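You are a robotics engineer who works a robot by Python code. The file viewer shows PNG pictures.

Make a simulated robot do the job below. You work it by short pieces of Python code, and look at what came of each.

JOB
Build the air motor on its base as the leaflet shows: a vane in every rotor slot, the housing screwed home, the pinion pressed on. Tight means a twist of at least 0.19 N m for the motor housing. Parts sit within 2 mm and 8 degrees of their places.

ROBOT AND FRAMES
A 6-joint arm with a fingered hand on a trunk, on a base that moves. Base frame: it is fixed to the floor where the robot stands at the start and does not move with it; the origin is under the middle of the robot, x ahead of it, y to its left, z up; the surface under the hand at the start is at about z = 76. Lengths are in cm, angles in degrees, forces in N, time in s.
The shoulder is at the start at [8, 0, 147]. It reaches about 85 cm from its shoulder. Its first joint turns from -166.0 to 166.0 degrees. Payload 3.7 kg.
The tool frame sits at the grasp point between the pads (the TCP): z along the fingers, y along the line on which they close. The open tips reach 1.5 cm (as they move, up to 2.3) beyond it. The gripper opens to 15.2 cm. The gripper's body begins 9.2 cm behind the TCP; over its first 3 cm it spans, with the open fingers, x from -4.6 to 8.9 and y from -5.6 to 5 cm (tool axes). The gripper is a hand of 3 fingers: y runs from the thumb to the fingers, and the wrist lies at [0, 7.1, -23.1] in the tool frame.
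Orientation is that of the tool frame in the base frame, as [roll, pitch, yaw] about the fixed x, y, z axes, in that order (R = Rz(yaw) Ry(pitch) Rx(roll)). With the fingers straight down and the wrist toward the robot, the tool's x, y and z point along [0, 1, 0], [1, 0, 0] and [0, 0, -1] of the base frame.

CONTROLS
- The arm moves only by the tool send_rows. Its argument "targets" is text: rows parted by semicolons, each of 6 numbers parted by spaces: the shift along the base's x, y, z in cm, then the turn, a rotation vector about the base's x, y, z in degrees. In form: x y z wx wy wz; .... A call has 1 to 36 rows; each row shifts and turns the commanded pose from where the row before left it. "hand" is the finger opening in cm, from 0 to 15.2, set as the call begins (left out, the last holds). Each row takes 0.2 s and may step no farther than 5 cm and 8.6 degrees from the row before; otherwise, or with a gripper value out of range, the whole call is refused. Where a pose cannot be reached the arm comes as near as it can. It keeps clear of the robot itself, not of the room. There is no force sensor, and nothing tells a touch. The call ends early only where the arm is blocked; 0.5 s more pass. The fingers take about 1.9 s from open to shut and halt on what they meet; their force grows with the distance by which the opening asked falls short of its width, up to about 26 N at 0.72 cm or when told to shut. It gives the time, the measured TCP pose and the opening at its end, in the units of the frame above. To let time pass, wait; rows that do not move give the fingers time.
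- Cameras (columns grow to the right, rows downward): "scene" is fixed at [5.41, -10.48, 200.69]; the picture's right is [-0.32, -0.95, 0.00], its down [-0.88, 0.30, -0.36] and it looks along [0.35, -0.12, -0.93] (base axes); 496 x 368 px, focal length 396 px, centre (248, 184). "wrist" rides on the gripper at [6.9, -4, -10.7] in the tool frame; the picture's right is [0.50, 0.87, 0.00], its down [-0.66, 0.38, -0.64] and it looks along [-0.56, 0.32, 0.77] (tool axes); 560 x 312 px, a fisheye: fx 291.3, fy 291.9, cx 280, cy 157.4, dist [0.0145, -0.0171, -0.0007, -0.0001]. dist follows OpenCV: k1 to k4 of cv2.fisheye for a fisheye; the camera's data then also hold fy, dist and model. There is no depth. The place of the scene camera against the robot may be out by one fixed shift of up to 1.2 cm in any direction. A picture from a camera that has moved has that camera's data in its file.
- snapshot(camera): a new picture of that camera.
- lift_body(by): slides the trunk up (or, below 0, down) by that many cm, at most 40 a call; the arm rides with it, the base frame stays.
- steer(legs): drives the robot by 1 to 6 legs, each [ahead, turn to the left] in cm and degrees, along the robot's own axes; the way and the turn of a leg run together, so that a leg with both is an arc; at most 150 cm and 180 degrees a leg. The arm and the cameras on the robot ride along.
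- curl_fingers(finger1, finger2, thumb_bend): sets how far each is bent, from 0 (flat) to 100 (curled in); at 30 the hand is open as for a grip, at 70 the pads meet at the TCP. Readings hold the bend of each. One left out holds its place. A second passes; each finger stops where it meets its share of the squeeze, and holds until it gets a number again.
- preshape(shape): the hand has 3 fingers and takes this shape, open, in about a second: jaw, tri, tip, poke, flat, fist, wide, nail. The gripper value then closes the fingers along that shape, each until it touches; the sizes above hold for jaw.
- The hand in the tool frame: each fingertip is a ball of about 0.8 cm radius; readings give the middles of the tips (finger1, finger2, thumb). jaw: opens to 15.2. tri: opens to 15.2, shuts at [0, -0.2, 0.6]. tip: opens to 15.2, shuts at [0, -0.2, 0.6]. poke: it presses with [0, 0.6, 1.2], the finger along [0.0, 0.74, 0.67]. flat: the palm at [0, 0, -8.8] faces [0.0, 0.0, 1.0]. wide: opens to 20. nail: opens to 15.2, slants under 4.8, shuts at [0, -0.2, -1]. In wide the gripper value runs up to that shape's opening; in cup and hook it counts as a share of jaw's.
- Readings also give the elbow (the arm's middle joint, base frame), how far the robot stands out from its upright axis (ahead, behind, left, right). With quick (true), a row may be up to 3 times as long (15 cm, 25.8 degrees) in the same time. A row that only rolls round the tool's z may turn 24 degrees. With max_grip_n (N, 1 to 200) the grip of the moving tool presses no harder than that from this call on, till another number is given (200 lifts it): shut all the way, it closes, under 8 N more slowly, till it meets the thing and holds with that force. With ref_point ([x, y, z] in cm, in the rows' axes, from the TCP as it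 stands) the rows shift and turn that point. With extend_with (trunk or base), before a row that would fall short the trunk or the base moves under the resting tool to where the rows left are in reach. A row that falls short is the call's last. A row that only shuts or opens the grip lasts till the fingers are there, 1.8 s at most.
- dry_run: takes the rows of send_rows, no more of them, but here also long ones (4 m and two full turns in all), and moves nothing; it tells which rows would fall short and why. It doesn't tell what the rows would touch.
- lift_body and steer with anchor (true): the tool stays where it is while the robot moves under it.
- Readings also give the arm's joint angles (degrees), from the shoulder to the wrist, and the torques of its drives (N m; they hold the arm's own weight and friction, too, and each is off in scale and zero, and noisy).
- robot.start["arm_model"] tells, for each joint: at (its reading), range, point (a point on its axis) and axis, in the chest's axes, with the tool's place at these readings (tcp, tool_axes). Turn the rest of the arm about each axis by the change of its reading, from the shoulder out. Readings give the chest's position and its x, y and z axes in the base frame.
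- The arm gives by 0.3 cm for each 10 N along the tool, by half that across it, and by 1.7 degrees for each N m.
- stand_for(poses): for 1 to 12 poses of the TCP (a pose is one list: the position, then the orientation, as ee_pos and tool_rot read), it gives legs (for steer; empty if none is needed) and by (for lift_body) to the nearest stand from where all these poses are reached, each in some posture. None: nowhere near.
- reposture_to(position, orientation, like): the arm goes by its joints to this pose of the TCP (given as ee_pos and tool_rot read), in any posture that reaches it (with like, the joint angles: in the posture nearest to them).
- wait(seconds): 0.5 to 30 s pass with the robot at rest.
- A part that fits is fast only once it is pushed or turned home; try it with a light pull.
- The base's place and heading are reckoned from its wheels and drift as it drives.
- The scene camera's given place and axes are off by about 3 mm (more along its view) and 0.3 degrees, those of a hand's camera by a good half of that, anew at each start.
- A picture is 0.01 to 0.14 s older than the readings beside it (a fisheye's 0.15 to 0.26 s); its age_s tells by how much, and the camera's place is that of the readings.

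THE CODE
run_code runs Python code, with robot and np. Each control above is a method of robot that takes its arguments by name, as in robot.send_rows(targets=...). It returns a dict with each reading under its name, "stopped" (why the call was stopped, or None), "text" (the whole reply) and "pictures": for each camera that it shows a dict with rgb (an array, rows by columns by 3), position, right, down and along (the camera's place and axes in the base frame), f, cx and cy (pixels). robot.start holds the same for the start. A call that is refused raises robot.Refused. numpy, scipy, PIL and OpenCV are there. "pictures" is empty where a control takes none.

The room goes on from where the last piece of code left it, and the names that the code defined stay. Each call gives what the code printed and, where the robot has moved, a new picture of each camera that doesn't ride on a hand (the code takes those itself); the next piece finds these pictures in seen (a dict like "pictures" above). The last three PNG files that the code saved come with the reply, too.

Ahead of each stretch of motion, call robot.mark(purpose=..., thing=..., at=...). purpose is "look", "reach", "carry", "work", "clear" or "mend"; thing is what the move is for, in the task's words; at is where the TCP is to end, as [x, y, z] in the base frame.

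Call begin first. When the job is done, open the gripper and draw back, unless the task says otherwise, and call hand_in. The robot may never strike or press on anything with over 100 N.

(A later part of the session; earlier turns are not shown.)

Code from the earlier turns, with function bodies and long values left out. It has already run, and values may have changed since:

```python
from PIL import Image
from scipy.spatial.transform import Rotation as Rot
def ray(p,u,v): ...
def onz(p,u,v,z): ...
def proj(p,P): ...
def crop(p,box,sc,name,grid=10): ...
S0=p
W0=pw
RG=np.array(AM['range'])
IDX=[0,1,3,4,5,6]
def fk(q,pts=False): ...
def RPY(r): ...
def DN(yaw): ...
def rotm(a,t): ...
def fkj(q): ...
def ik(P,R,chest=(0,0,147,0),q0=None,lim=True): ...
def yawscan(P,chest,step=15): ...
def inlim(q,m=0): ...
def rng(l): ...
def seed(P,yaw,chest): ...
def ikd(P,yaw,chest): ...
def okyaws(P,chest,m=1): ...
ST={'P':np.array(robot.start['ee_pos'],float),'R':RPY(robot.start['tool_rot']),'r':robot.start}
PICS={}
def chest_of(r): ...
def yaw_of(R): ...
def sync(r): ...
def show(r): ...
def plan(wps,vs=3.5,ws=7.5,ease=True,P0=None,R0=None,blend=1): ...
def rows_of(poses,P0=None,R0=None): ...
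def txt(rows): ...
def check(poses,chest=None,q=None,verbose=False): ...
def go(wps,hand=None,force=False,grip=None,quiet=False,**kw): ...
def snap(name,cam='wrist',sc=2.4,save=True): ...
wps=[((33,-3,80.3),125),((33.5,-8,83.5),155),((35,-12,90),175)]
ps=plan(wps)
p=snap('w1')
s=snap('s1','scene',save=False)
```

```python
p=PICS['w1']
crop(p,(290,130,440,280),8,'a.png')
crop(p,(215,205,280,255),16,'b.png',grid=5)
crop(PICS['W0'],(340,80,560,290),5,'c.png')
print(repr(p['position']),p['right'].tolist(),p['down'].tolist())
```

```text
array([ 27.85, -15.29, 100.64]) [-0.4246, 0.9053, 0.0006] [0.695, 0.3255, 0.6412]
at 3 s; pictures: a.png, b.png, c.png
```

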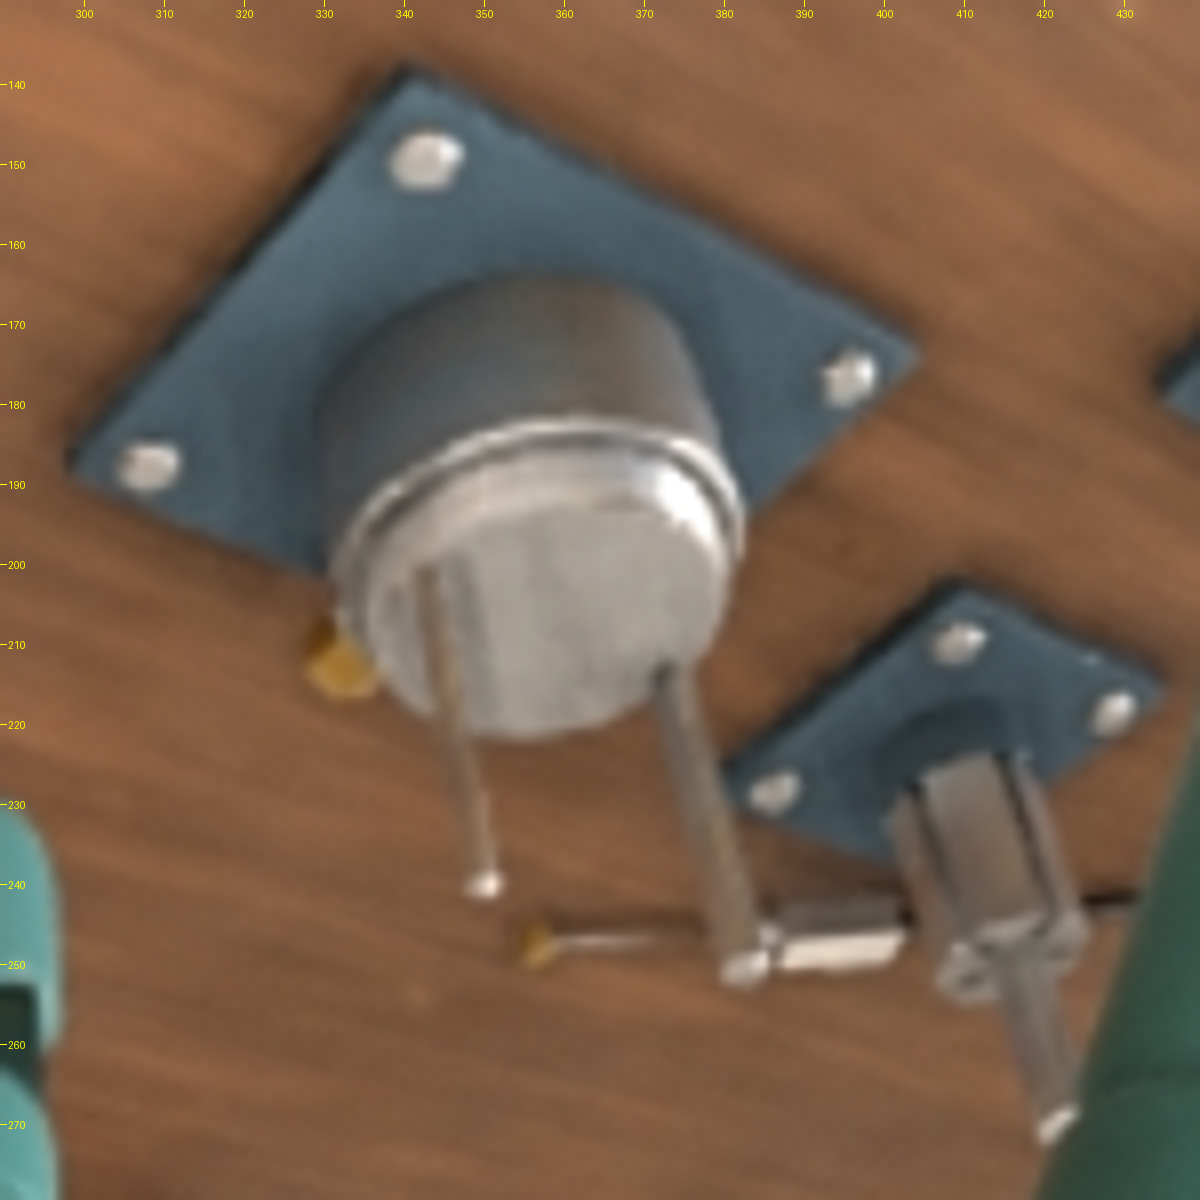

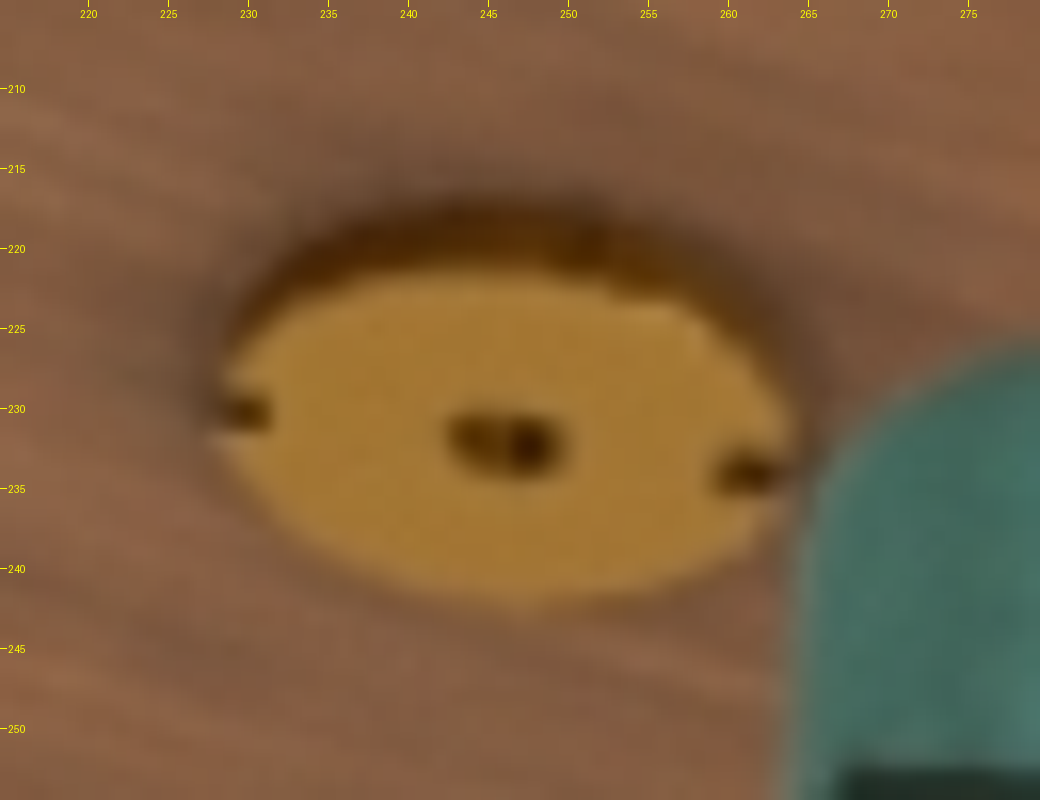

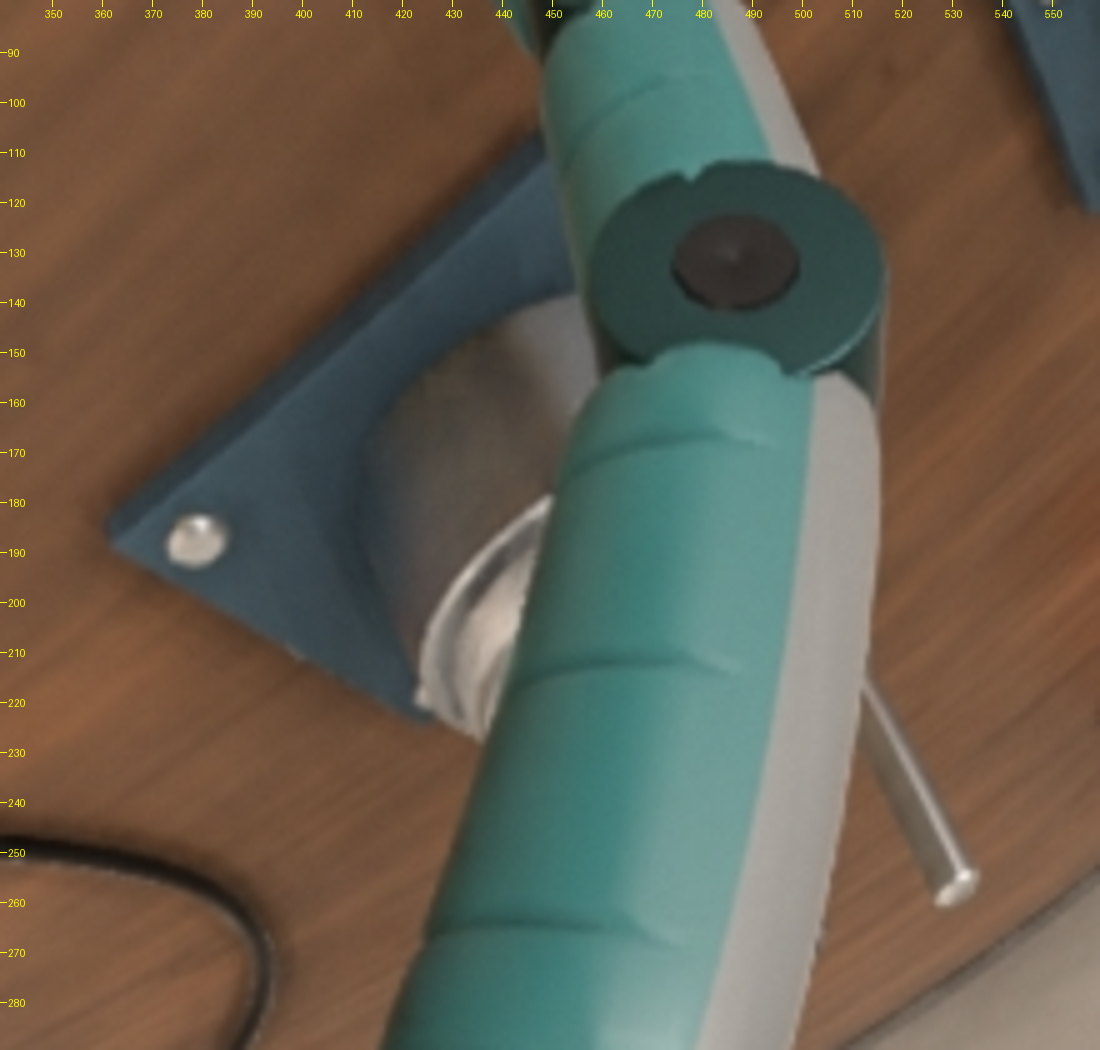

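```python
def tri(obs):
    A=np.zeros((3,3));b=np.zeros(3);L=[]
    for p,u,v in obs:
        if isinstance(p,str): p=PICS[p]
        d=ray(p,u,v);o=np.array(p['position']);M=np.eye(3)-np.outer(d,d);A+=M;b+=M@o;L.append((o,M))
    X=np.linalg.solve(A,b);return X,np.array([np.linalg.norm(M@(X-o)) for o,M in L])
print('screw',tri([('w1',342.8,149.8),('W0',378.8,187.8)]))
print('thick tip',tri([('w1',382.5,250.5),('W0',530.7,256.7)]))
print('corner top',tri([('w1',341,139),('W0',361.5,188.3)]))
p=PICS['w1']
for n,(u,v,z) in dict(s1=(342.8,149.8,76.7),s2=(308.3,188,76.7),s3=(395.7,176.8,76.7),thin=(350,240,85.5),thick=(382.5,250.5,85.5),thinb=(342.8,200.5,80.5),thickb=(373.5,213,80.5),pl=(246,232.2,76.6),n1=(228,230.2,76.6),n2=(263.5,234.3,76.6)).items(): print(n,onz(p,u,v,z))
CAM=np.array([6.9,-4,-10.7])
def lookpose(cam,az,tilt):
    R=rotm([np.sin(np.radians(az)),-np.cos(np.radians(az)),0],np.radians(tilt))@DN(az+150)
    return np.array(cam,float)-R@CAM,R
for cam,az,t in [((36,-42,106),-20,24),((36,-38,106),-25,24),((38,-42,106),-20,24)]:
    P,R=lookpose(cam,az,t);print(P,R[:,2]);check(plan([(P,R)]))
```

```text
screw (array([41.82, -1.46, 77.05]), array([0.12, 0.12]))
thick tip (array([45.72,  4.49, 85.7 ]), array([0.09, 0.09]))
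corner top (array([40.88, -2.24, 76.83]), array([0.08, 0.08]))
s1 [42.16 -1.18 76.7 ]
s2 [48.79 -1.76 76.7 ]
s3 [42.8   7.09 76.7 ]
thin [45.66  0.36 85.5 ]
thick [46.09  4.9  85.5 ]
thinb [45.62  0.37 80.5 ]
thickb [46.    4.93 80.5 ]
pl [60.51 -5.26 76.6 ]
n1 [61.24 -7.72 76.6 ]
n2 [59.88 -2.84 76.6 ]
[ 46.94 -45.97  99.47] [ 0.38 -0.14 -0.91]
check True rows 12 margin 22.8 qend [ 47.37  42.29   0.    50.48 -30.   -76.67 -77.04]
[ 46.55 -42.91  99.47] [ 0.37 -0.17 -0.91]
check True rows 11 margin 22.5 qend [ 44.48  36.85   0.    60.95 -31.41 -85.01 -72.8 ]
[ 48.94 -45.97  99.47] [ 0.38 -0.14 -0.91]
check True rows 12 margin 22.8 qend [ 45.79  46.51   0.    42.01 -30.95 -73.81 -73.4 ]
at 3 s; pictures: none, as the robot has not moved
```

```python
P,R=lookpose((36,-41,106),-21,24)
robot.mark(purpose='look',thing='leaflet',at=P.tolist())
r=go([(P,R)])
p=snap('w2',save=False)
im=Image.fromarray(p['rgb']).rotate(180)
im.resize((1400,780),Image.LANCZOS).save('a.png')
s=snap('s2','scene',save=False)
crop(s,(110,185,210,260),12,'b.png')
```

```text
check True rows 12 margin 22.7 qend [ 46.65  40.7    0.    53.58 -30.26 -78.85 -76.3 ]
t 6.1 pos [47.01, -45.17, 99.49] rot [167.4, 20.2, 126.5] w 15.19 stop None 
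  q [46.4, 41.4, 0.0, 52.7, -30.2, -79.2, -76.1] tq [-0.34, 15.53, 0.91, 5.66, -0.48, 0.42, 0.17] 
  tips [[7.31, 4.25, 0.62], [-7.29, 4.22, 0.6], [0.11, -8.39, 0.68]] chest [0.04, -0.06, 147.09] [-0.16, -0.12, 0.1]
  cmd [ 46.87 -45.16  99.47] err [ 0.14 -0.01  0.02] rot err [ 0.37  0.22 -0.19]
at 6 s; pictures: scene, a.png, b.png
```

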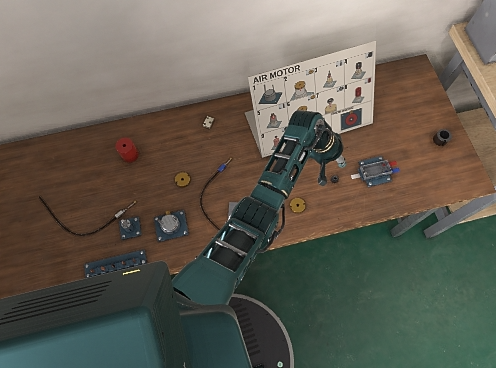

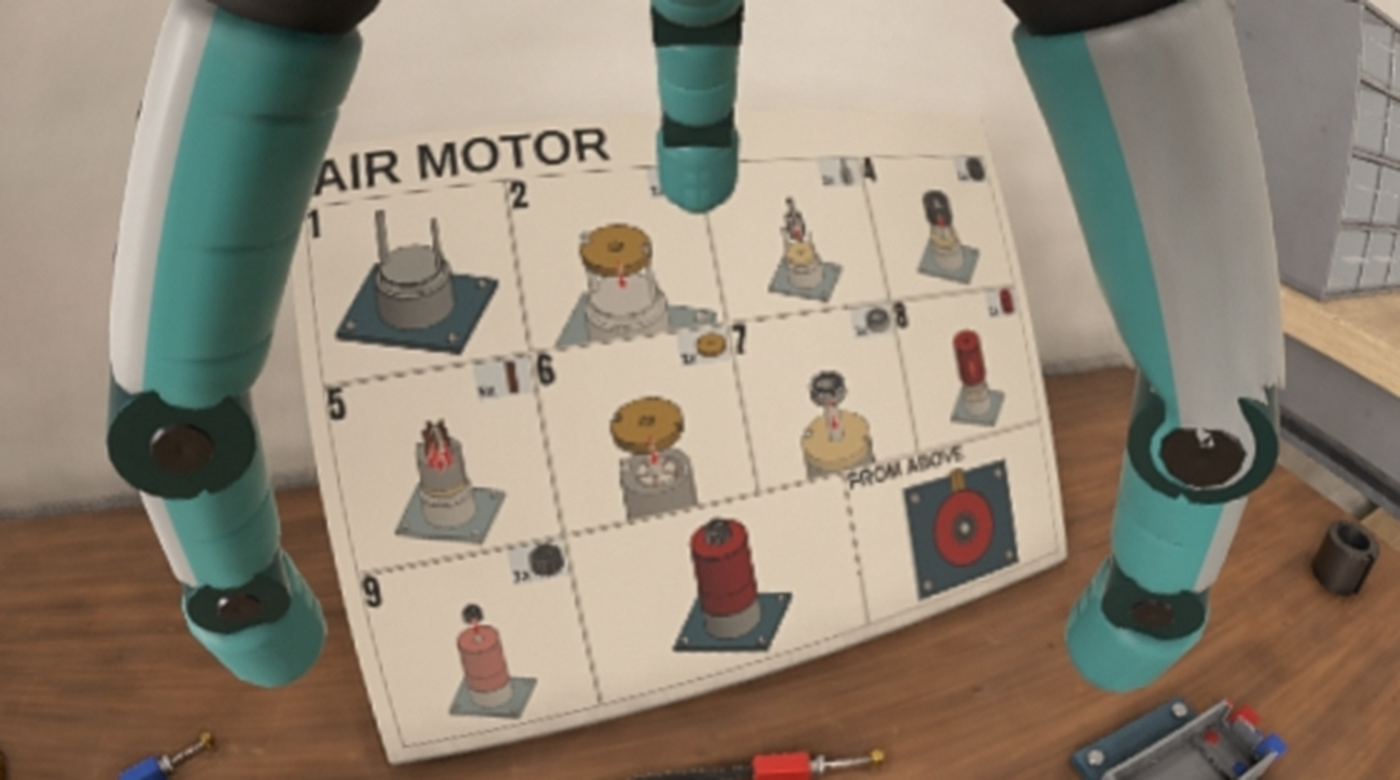

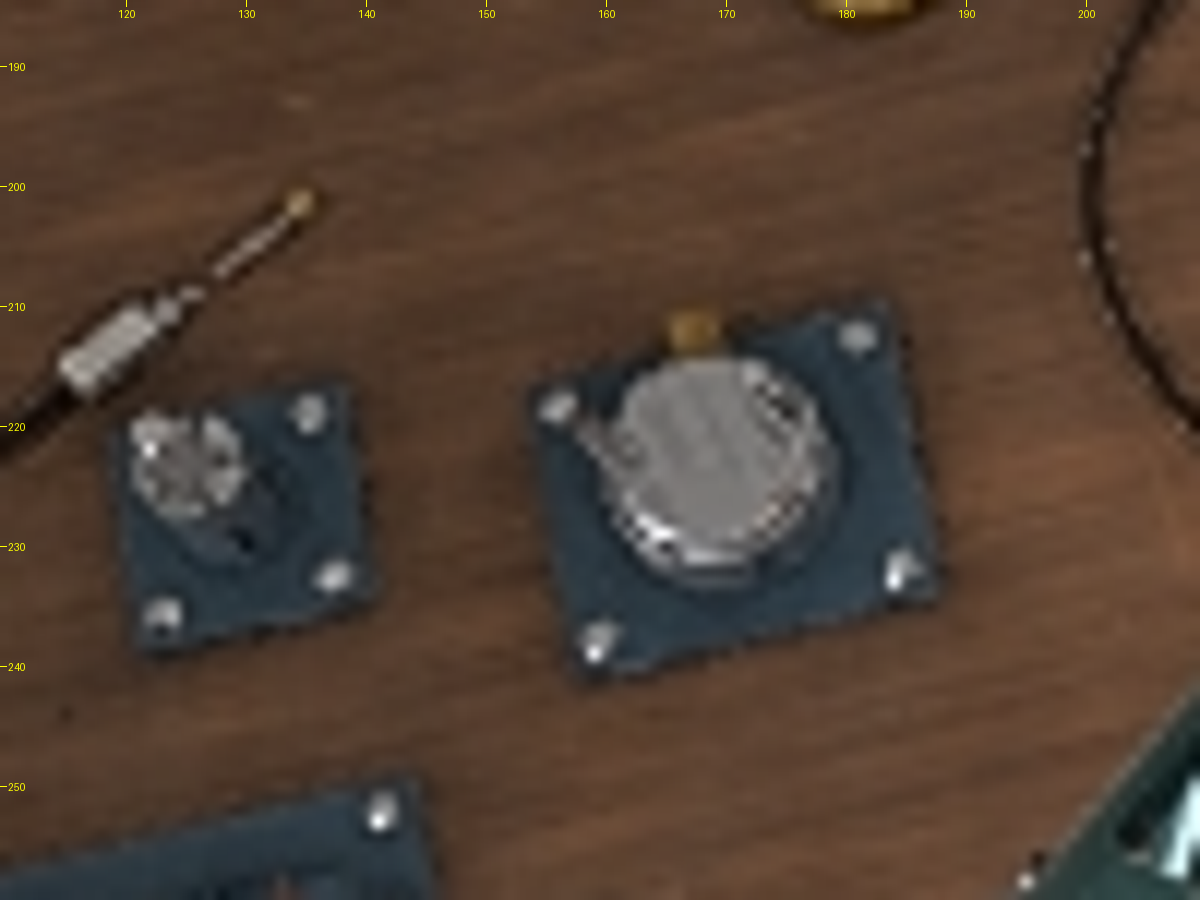

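```python
im=Image.fromarray(PICS['w2']['rgb']).rotate(180)
im.crop((120,55,310,225)).resize((190*7,170*7),Image.LANCZOS).save('a.png')
im.crop((280,55,430,260)).resize((150*6,205*6),Image.LANCZOS).save('b.png')
A=im.crop((140,195,330,305)).resize((190*6,110*6),Image.LANCZOS)
B=im.crop((515,195,560,245)).resize((45*12,50*12),Image.LANCZOS)
C=Image.new('RGB',(1140+540,660));C.paste(A,(0,0));C.paste(B,(1140,0));C.save('c.png')
```

```text
at 6 s; pictures: a.png, b.png, c.png
```

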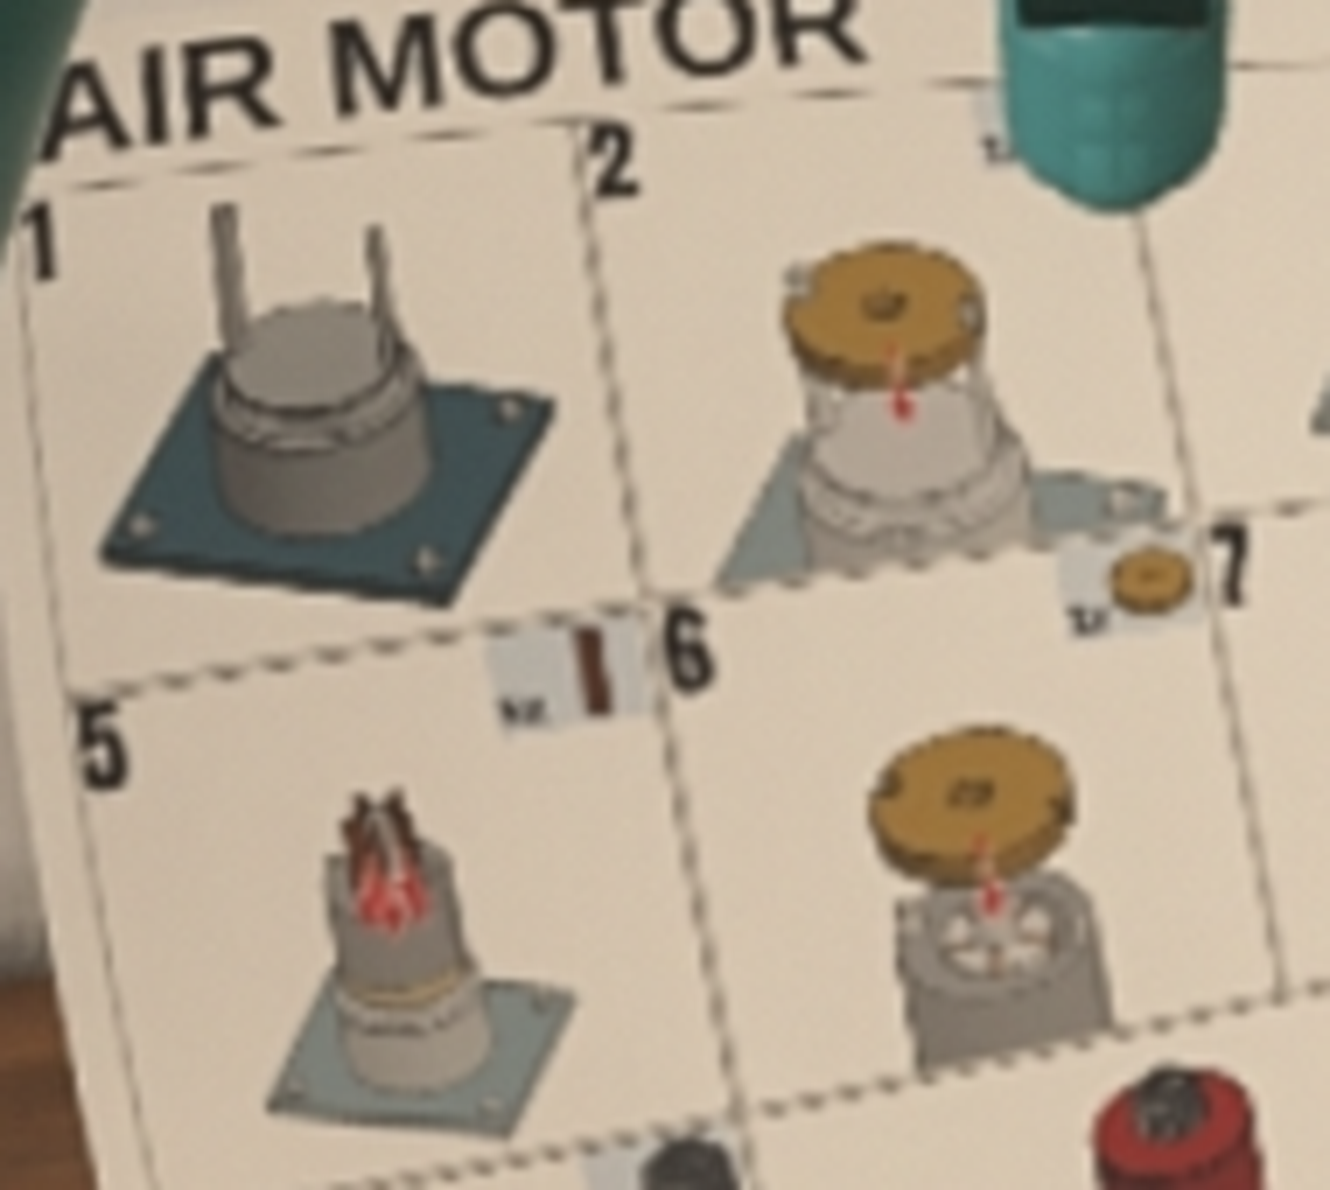

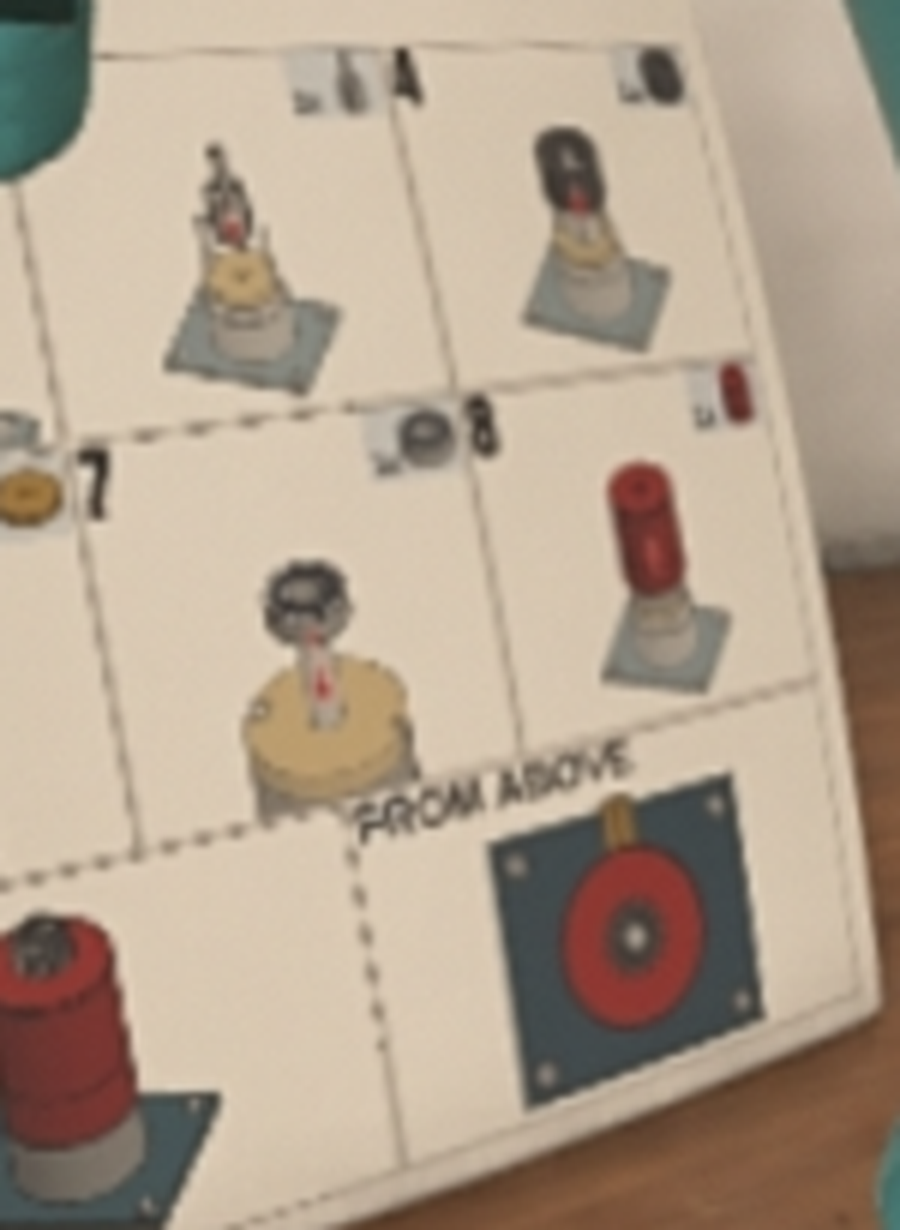

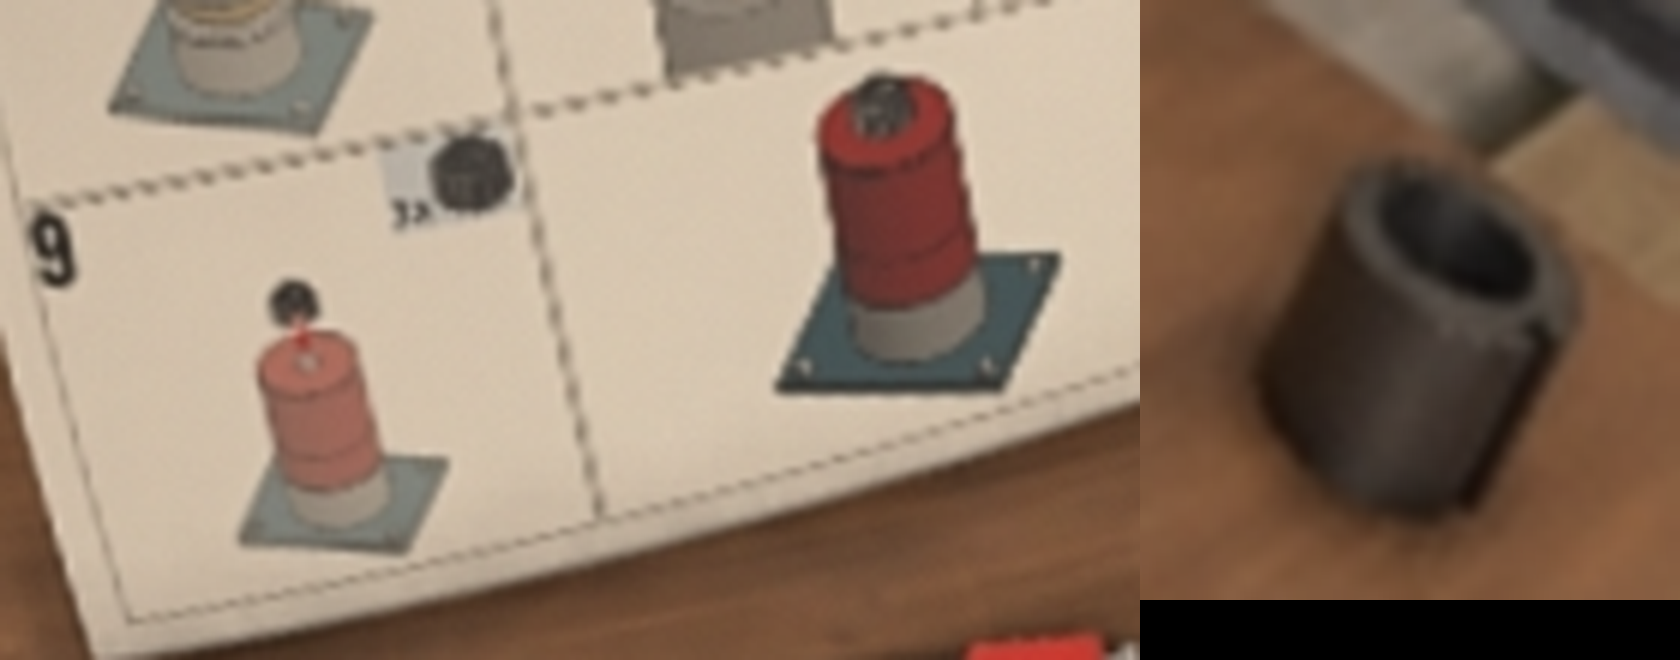

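```python
def trunk(by,anchor=False):
    r=robot.lift_body(by=by,anchor=True) if anchor else robot.lift_body(by=by)
    ST['r']=r
    if not anchor: ST['P']=ST['P']+np.array([0,0,by])
    show(r);print('  cmd',ST['P'],'err',np.array(r['ee_pos'])-ST['P'])
    if r['stopped']: sync(r)
    return r
for cz in (136,135,134):
    for P,y in (((39.3,-39.2,77.2),192),((45.5,2.2,88.5),205),((45.5,2.2,81.5),205),((49.5,15,92),230),((45.5,2.2,96),230)):
        print(cz,P,y,*ikd(P,y,(0,0,cz,0)))
robot.mark(purpose='reach',thing='end plate',at=[39.3,-39.2,77.3])
r=go([((39.3,-39.2,95),192)],hand=6.4)
r=trunk(-11)
p=snap('w3')
```

```text
136 (39.3, -39.2, 77.2) 192 [  47.26   26.63    0.     56.04  -25.48  -49.79 -138.41] 3.5562293488058295e-05
136 (45.5, 2.2, 88.5) 205 [ -14.01   11.91    0.    103.87  -40.34 -102.88 -114.94] 3.6124870780859083e-06
136 (45.5, 2.2, 81.5) 205 [ -14.01    9.7     0.     91.41  -39.14  -91.58 -105.51] 0.0008486171218447453
136 (49.5, 15, 92) 230 [ -28.45   22.49    0.     95.63  -37.23  -98.8  -123.9 ] 8.454480715236018e-05
136 (45.5, 2.2, 96) 230 [ -11.88   13.45    0.    119.94  -31.37 -103.77 -143.95] 6.11505515721901e-06
135 (39.3, -39.2, 77.2) 192 [  47.26   26.07    0.     59.24  -24.58  -52.18 -139.85] 1.0548722430083196e-05
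135 (45.5, 2.2, 88.5) 205 [ -14.01   12.45    0.    105.39  -40.66 -104.45 -116.32] 4.646611777771244e-06
135 (45.5, 2.2, 81.5) 205 [ -14.01    9.84    0.     93.4   -39.2   -93.23 -106.85] 0.0007354430728769969
135 (49.5, 15, 92) 230 [ -28.45   23.11    0.     96.94  -37.42 -100.33 -125.08] 0.0001718628137021852
135 (45.5, 2.2, 96) 230 [ -11.88   14.5     0.    121.02  -31.67 -105.59 -145.1 ] 5.0118114823780214e-06
134 (39.3, -39.2, 77.2) 192 [  47.26   25.63    0.     62.19  -23.81  -54.47 -141.14] 0.00033443994870983884
134 (45.5, 2.2, 88.5) 205 [ -14.01   13.06    0.    106.84  -41.03 -106.01 -117.72] 5.842373830429759e-06
134 (45.5, 2.2, 81.5) 205 [ -14.01   10.03    0.     95.32  -39.29  -94.87 -108.19] 0.0006458415565358146
134 (49.5, 15, 92) 230 [ -28.45   23.77    0.     98.17  -37.65 -101.83 -126.26] 0.00039324548991650376
134 (45.5, 2.2, 96) 230 [ -11.88   15.6     0.    122.05  -32.   -107.4  -146.27] 1.2538087398900116e-05
check True rows 10 margin 26.0 qend [  47.36   24.77    0.     73.9   -21.35  -64.5  -145.96]
t 8.6 pos [39.38, -39.21, 95.07] rot [-180.0, -0.2, -168.0] w 6.18 stop None 
  q [47.0, 25.1, 0.0, 73.8, -21.6, -64.9, -145.9] tq [-0.04, 12.65, 0.7, 5.19, -0.39, 0.46, 0.08] 
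  tips [[3.29, 2.06, 0.63], [-3.46, 2.05, 0.58], [0.08, -4.0, 0.64]] chest [0.04, -0.04, 147.09] [-0.16, -0.12, 0.1]
  cmd [ 39.3 -39.2  95. ] err [ 0.08 -0.01  0.07] rot err [-0.04  0.2  -0.  ]
t 10.4 pos [39.31, -39.19, 84.17] rot [-180.0, -0.2, -168.1] w 6.27 stop None 
  q [47.0, 25.1, 0.0, 73.9, -21.6, -65.0, -145.8] tq [-0.06, 12.43, 0.86, 5.28, -0.41, 0.64, 0.1] 
  tips [[3.29, 2.06, 0.63], [-3.46, 2.05, 0.58], [0.08, -4.0, 0.64]] chest [-0.01, 0.01, 136.02] [-0.16, -0.12, 0.1]
  cmd [ 39.3 -39.2  84. ] err [0.01 0.01 0.17]
at 10 s; pictures: scene, w3.png
```

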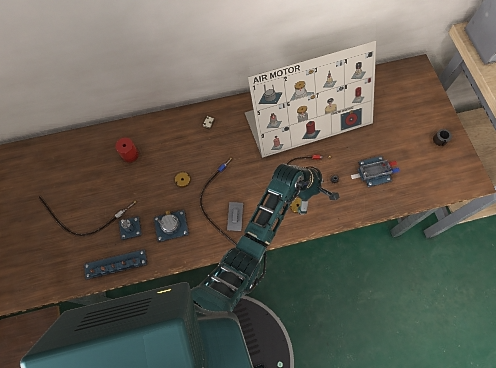

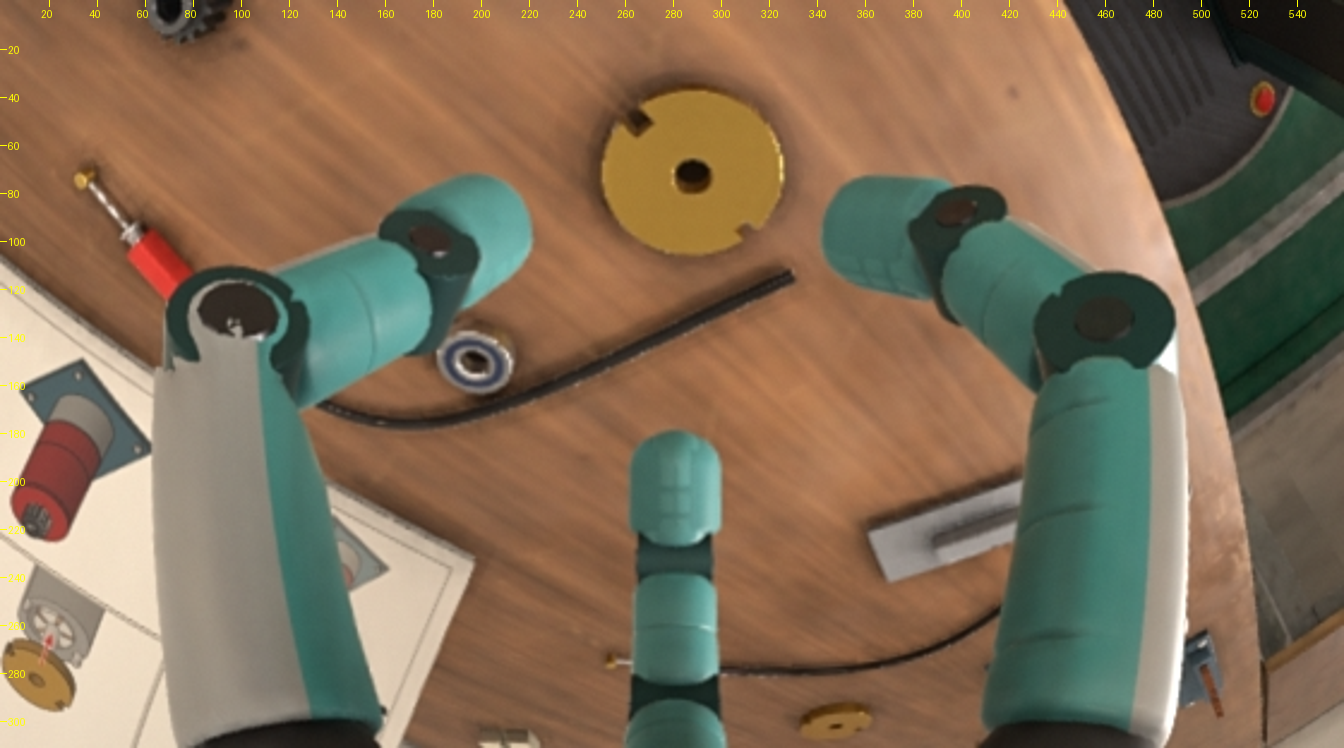

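```python
crop(PICS['w3'],(240,25,340,120),11,'a.png',grid=5)
crop(PICS['w1'],(0,0,70,100),10,'b.png',grid=5)
A=crop(PICS['w3'],(175,130,225,170),14,None,grid=5);B=crop(PICS['w3'],(325,285,370,312),14,None,grid=5)
C=Image.new('RGB',(1340,560));C.paste(A,(0,0));C.paste(B,(705,0));C.save('c.png')
```

```text
at 10 s; pictures: a.png, b.png, c.png
```

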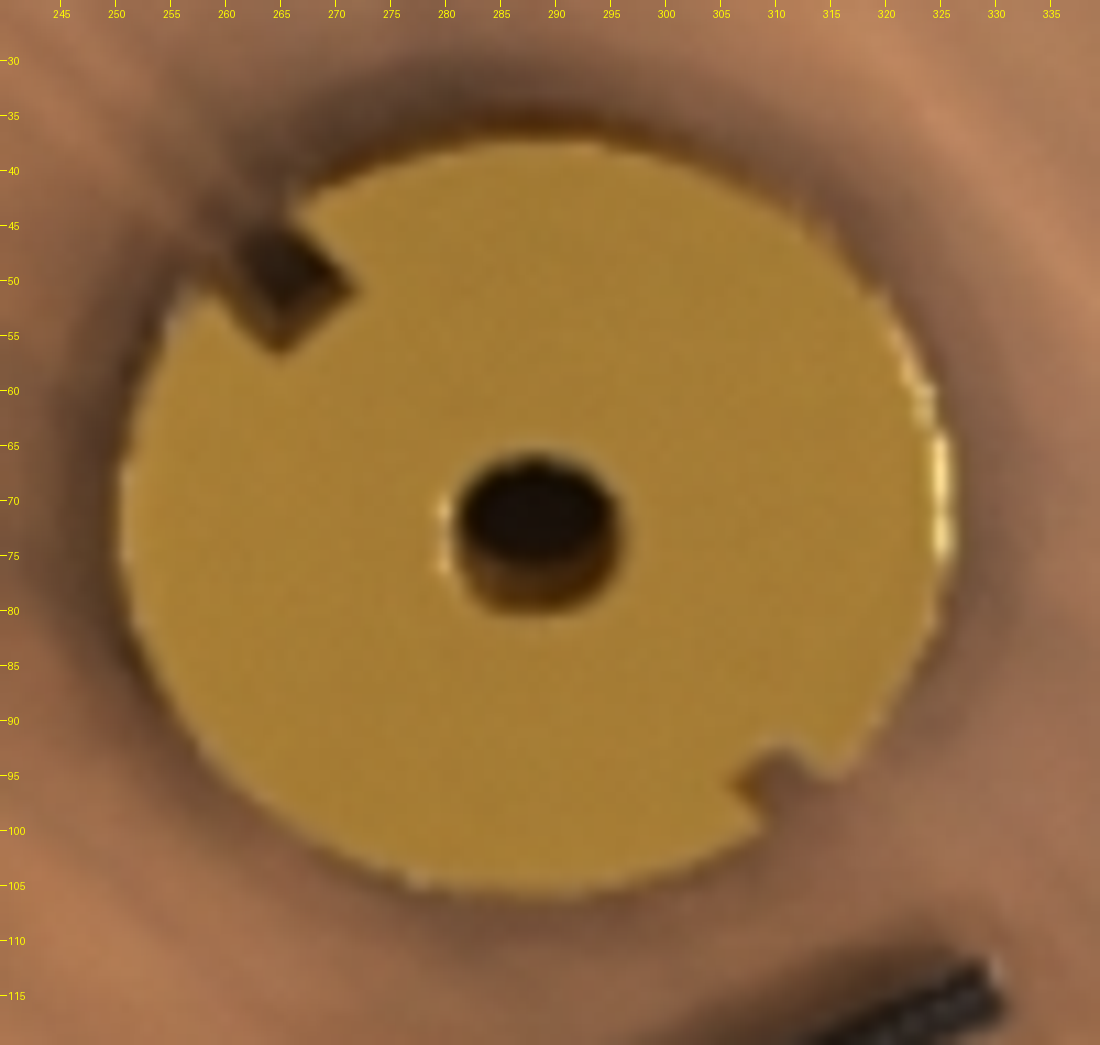

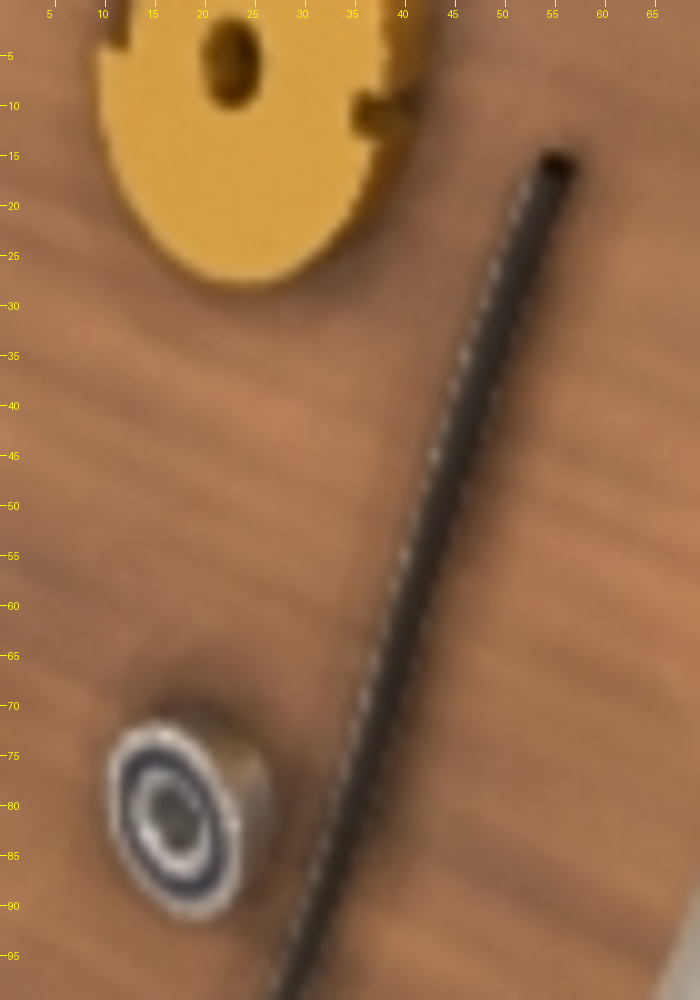

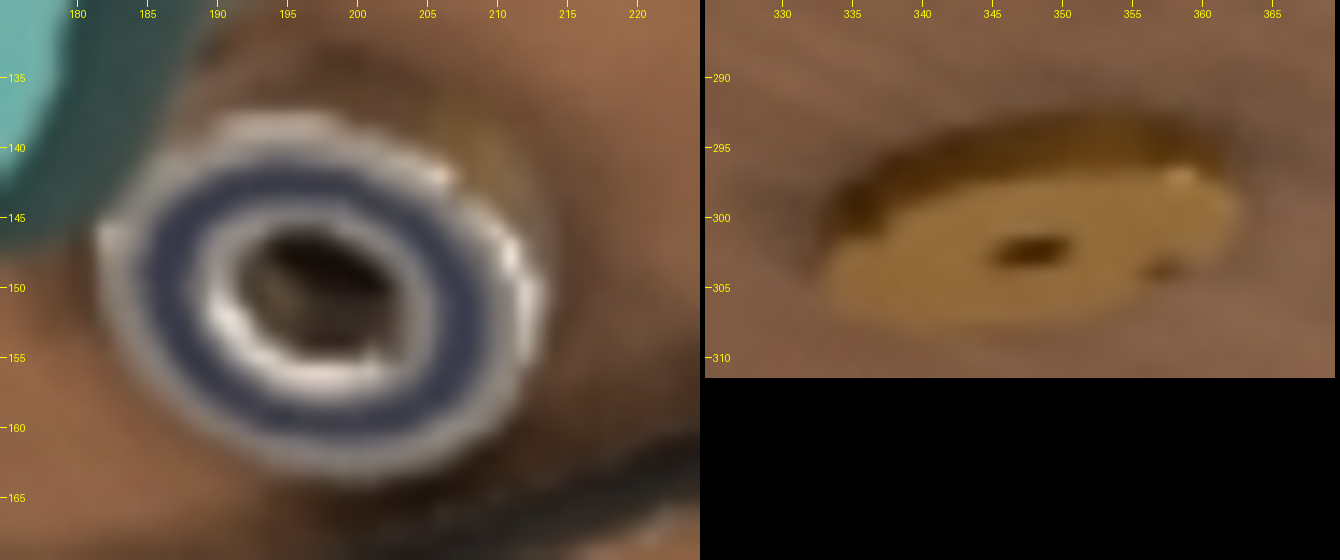

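```python
print('pl2 hole',tri([('w3',288.2,73.1),('w1',22.8,5.8)]))
print('bearing',tri([('w3',197.2,150.8),('w1',17.2,81.4)]))
print('hose end',tri([('w3',329.7,114.2),('w1',55.5,16.0)]))
print('pl1 hole',tri([('w3',347.8,302.5),('w1',246.1,232.2)]))
p=PICS['w3']
for z in (76.6,76.8,77.0):
    c=onz(p,288.2,73.1,z);print(z,c)
    pts=dict(l=(250.2,72),r=(326,70),t=(288,37.2),b=(288,106.2),w1=(266.3,43.6),w2=(272.3,51),w3=(265,57.3),w4=(258.5,50.3),n1=(315,95.6),n2=(310.8,91.8),n3=(305.3,96),n4=(309,100),h1=(280.5,73),h2=(296,73))
    X={k:onz(p,*v,z) for k,v in pts.items()}
    print({k:(round(np.linalg.norm(x-c),2),round(np.degrees(np.arctan2(*(x-c)[1::-1])),1)) for k,x in X.items()})
    print('wide',np.linalg.norm(X['w2']-X['w3']),np.linalg.norm(X['w1']-X['w4']),'narrow',np.linalg.norm(X['n2']-X['n3']))
```

```text
pl2 hole (array([ 38.81, -38.86,  76.9 ]), array([0.02, 0.02]))
bearing (array([ 48.51, -39.85,  76.82]), array([0.04, 0.04]))
hose end (array([ 39.29, -34.16,  76.34]), array([0.03, 0.03]))
pl1 hole (array([60.14, -5.37, 76.92]), array([0.04, 0.04]))
76.6 [ 38.91 -38.76  76.6 ]
{'l': (np.float64(2.55), np.float64(-50.4)), 'r': (np.float64(2.56), np.float64(138.1)), 't': (np.float64(2.53), np.float64(-137.0)), 'b': (np.float64(2.58), np.float64(42.5)), 'w1': (np.float64(2.53), np.float64(-103.8)), 'w2': (np.float64(1.9), np.float64(-104.5)), 'w3': (np.float64(1.91), np.float64(-84.9)), 'w4': (np.float64(2.54), np.float64(-88.3)), 'n1': (np.float64(2.56), np.float64(90.3)), 'n2': (np.float64(2.13), np.float64(90.6)), 'n3': (np.float64(2.13), np.float64(77.1)), 'n4': (np.float64(2.56), np.float64(78.1)), 'h1': (np.float64(0.52), np.float64(-48.8)), 'h2': (np.float64(0.52), np.float64(133.2))}
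wide 0.6501233396537612 0.6850699810027905 narrow 0.5013521839591984
76.8 [ 38.85 -38.83  76.8 ]
{'l': (np.float64(2.52), np.float64(-50.4)), 'r': (np.float64(2.53), np.float64(138.1)), 't': (np.float64(2.5), np.float64(-137.0)), 'b': (np.float64(2.55), np.float64(42.5)), 'w1': (np.float64(2.51), np.float64(-103.8)), 'w2': (np.float64(1.88), np.float64(-104.5)), 'w3': (np.float64(1.89), np.float64(-84.9)), 'w4': (np.float64(2.51), np.float64(-88.3)), 'n1': (np.float64(2.53), np.float64(90.3)), 'n2': (np.float64(2.11), np.float64(90.6)), 'n3': (np.float64(2.11), np.float64(77.1)), 'n4': (np.float64(2.53), np.float64(78.1)), 'h1': (np.float64(0.51), np.float64(-48.8)), 'h2': (np.float64(0.52), np.float64(133.2))}
wide 0.6429869692953234 0.6775500031652237 narrow 0.4958488669014638
77.0 [ 38.79 -38.89  77.  ]
{'l': (np.float64(2.5), np.float64(-50.4)), 'r': (np.float64(2.5), np.float64(138.1)), 't': (np.float64(2.47), np.float64(-137.0)), 'b': (np.float64(2.52), np.float64(42.5)), 'w1': (np.float64(2.48), np.float64(-103.8)), 'w2': (np.float64(1.86), np.float64(-104.5)), 'w3': (np.float64(1.87), np.float64(-84.9)), 'w4': (np.float64(2.49), np.float64(-88.3)), 'n1': (np.float64(2.51), np.float64(90.3)), 'n2': (np.float64(2.08), np.float64(90.6)), 'n3': (np.float64(2.09), np.float64(77.1)), 'n4': (np.float64(2.5), np.float64(78.1)), 'h1': (np.float64(0.51), np.float64(-48.8)), 'h2': (np.float64(0.51), np.float64(133.2))}
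wide 0.6358505989368849 0.6700300253276429 narrow 0.49034554984373624
at 10 s; pictures: none, as the robot has not moved
```

```python
robot.mark(purpose='reach',thing='end plate',at=[38.81,-38.86,77.5])
r=trunk(-3.5)
r=go([((38.8,-38.87,78.6),144.5)])
p=snap('w4')
c=proj(p,[38.81,-38.86,76.9])[0];print(c)
crop(p,(int(c[0])-70,int(c[1])-60,int(c[0])+70,int(c[1])+60),8,'a.png',grid=5)
```

```text
t 11.4 pos [39.45, -39.24, 80.66] rot [-180.0, -0.2, -168.1] w 6.27 stop None 
  q [47.0, 25.0, 0.0, 73.8, -21.6, -64.9, -145.8] tq [0.29, 13.05, 0.79, 5.15, -0.39, 0.63, 0.11] 
  tips [[3.29, 2.06, 0.63], [-3.46, 2.05, 0.58], [0.08, -4.0, 0.64]] chest [0.08, 0.01, 132.62] [-0.16, -0.12, 0.1]
  cmd [ 39.3 -39.2  80.5] err [ 0.15 -0.04  0.16]
check True rows 8 margin 30.1 qend [ 43.67  34.2    0.    53.14 -39.9  -82.79 -94.5 ]
t 13.4 pos [38.81, -38.82, 78.63] rot [180.0, -0.2, 144.4] w 6.31 stop None 
  q [43.4, 34.5, 0.0, 52.8, -39.9, -82.8, -94.4] tq [0.28, 15.05, 0.83, 4.54, -0.58, 0.15, 0.1] 
  tips [[3.29, 2.06, 0.63], [-3.46, 2.05, 0.58], [0.08, -4.0, 0.64]] chest [0.08, -0.0, 132.63] [-0.16, -0.12, 0.1]
  cmd [ 38.8  -38.87  78.6 ] err [0.01 0.05 0.03] rot err [ 0.12  0.16 -0.1 ]
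[278.44 119.17]
at 13 s; pictures: scene, w4.png, a.png
```

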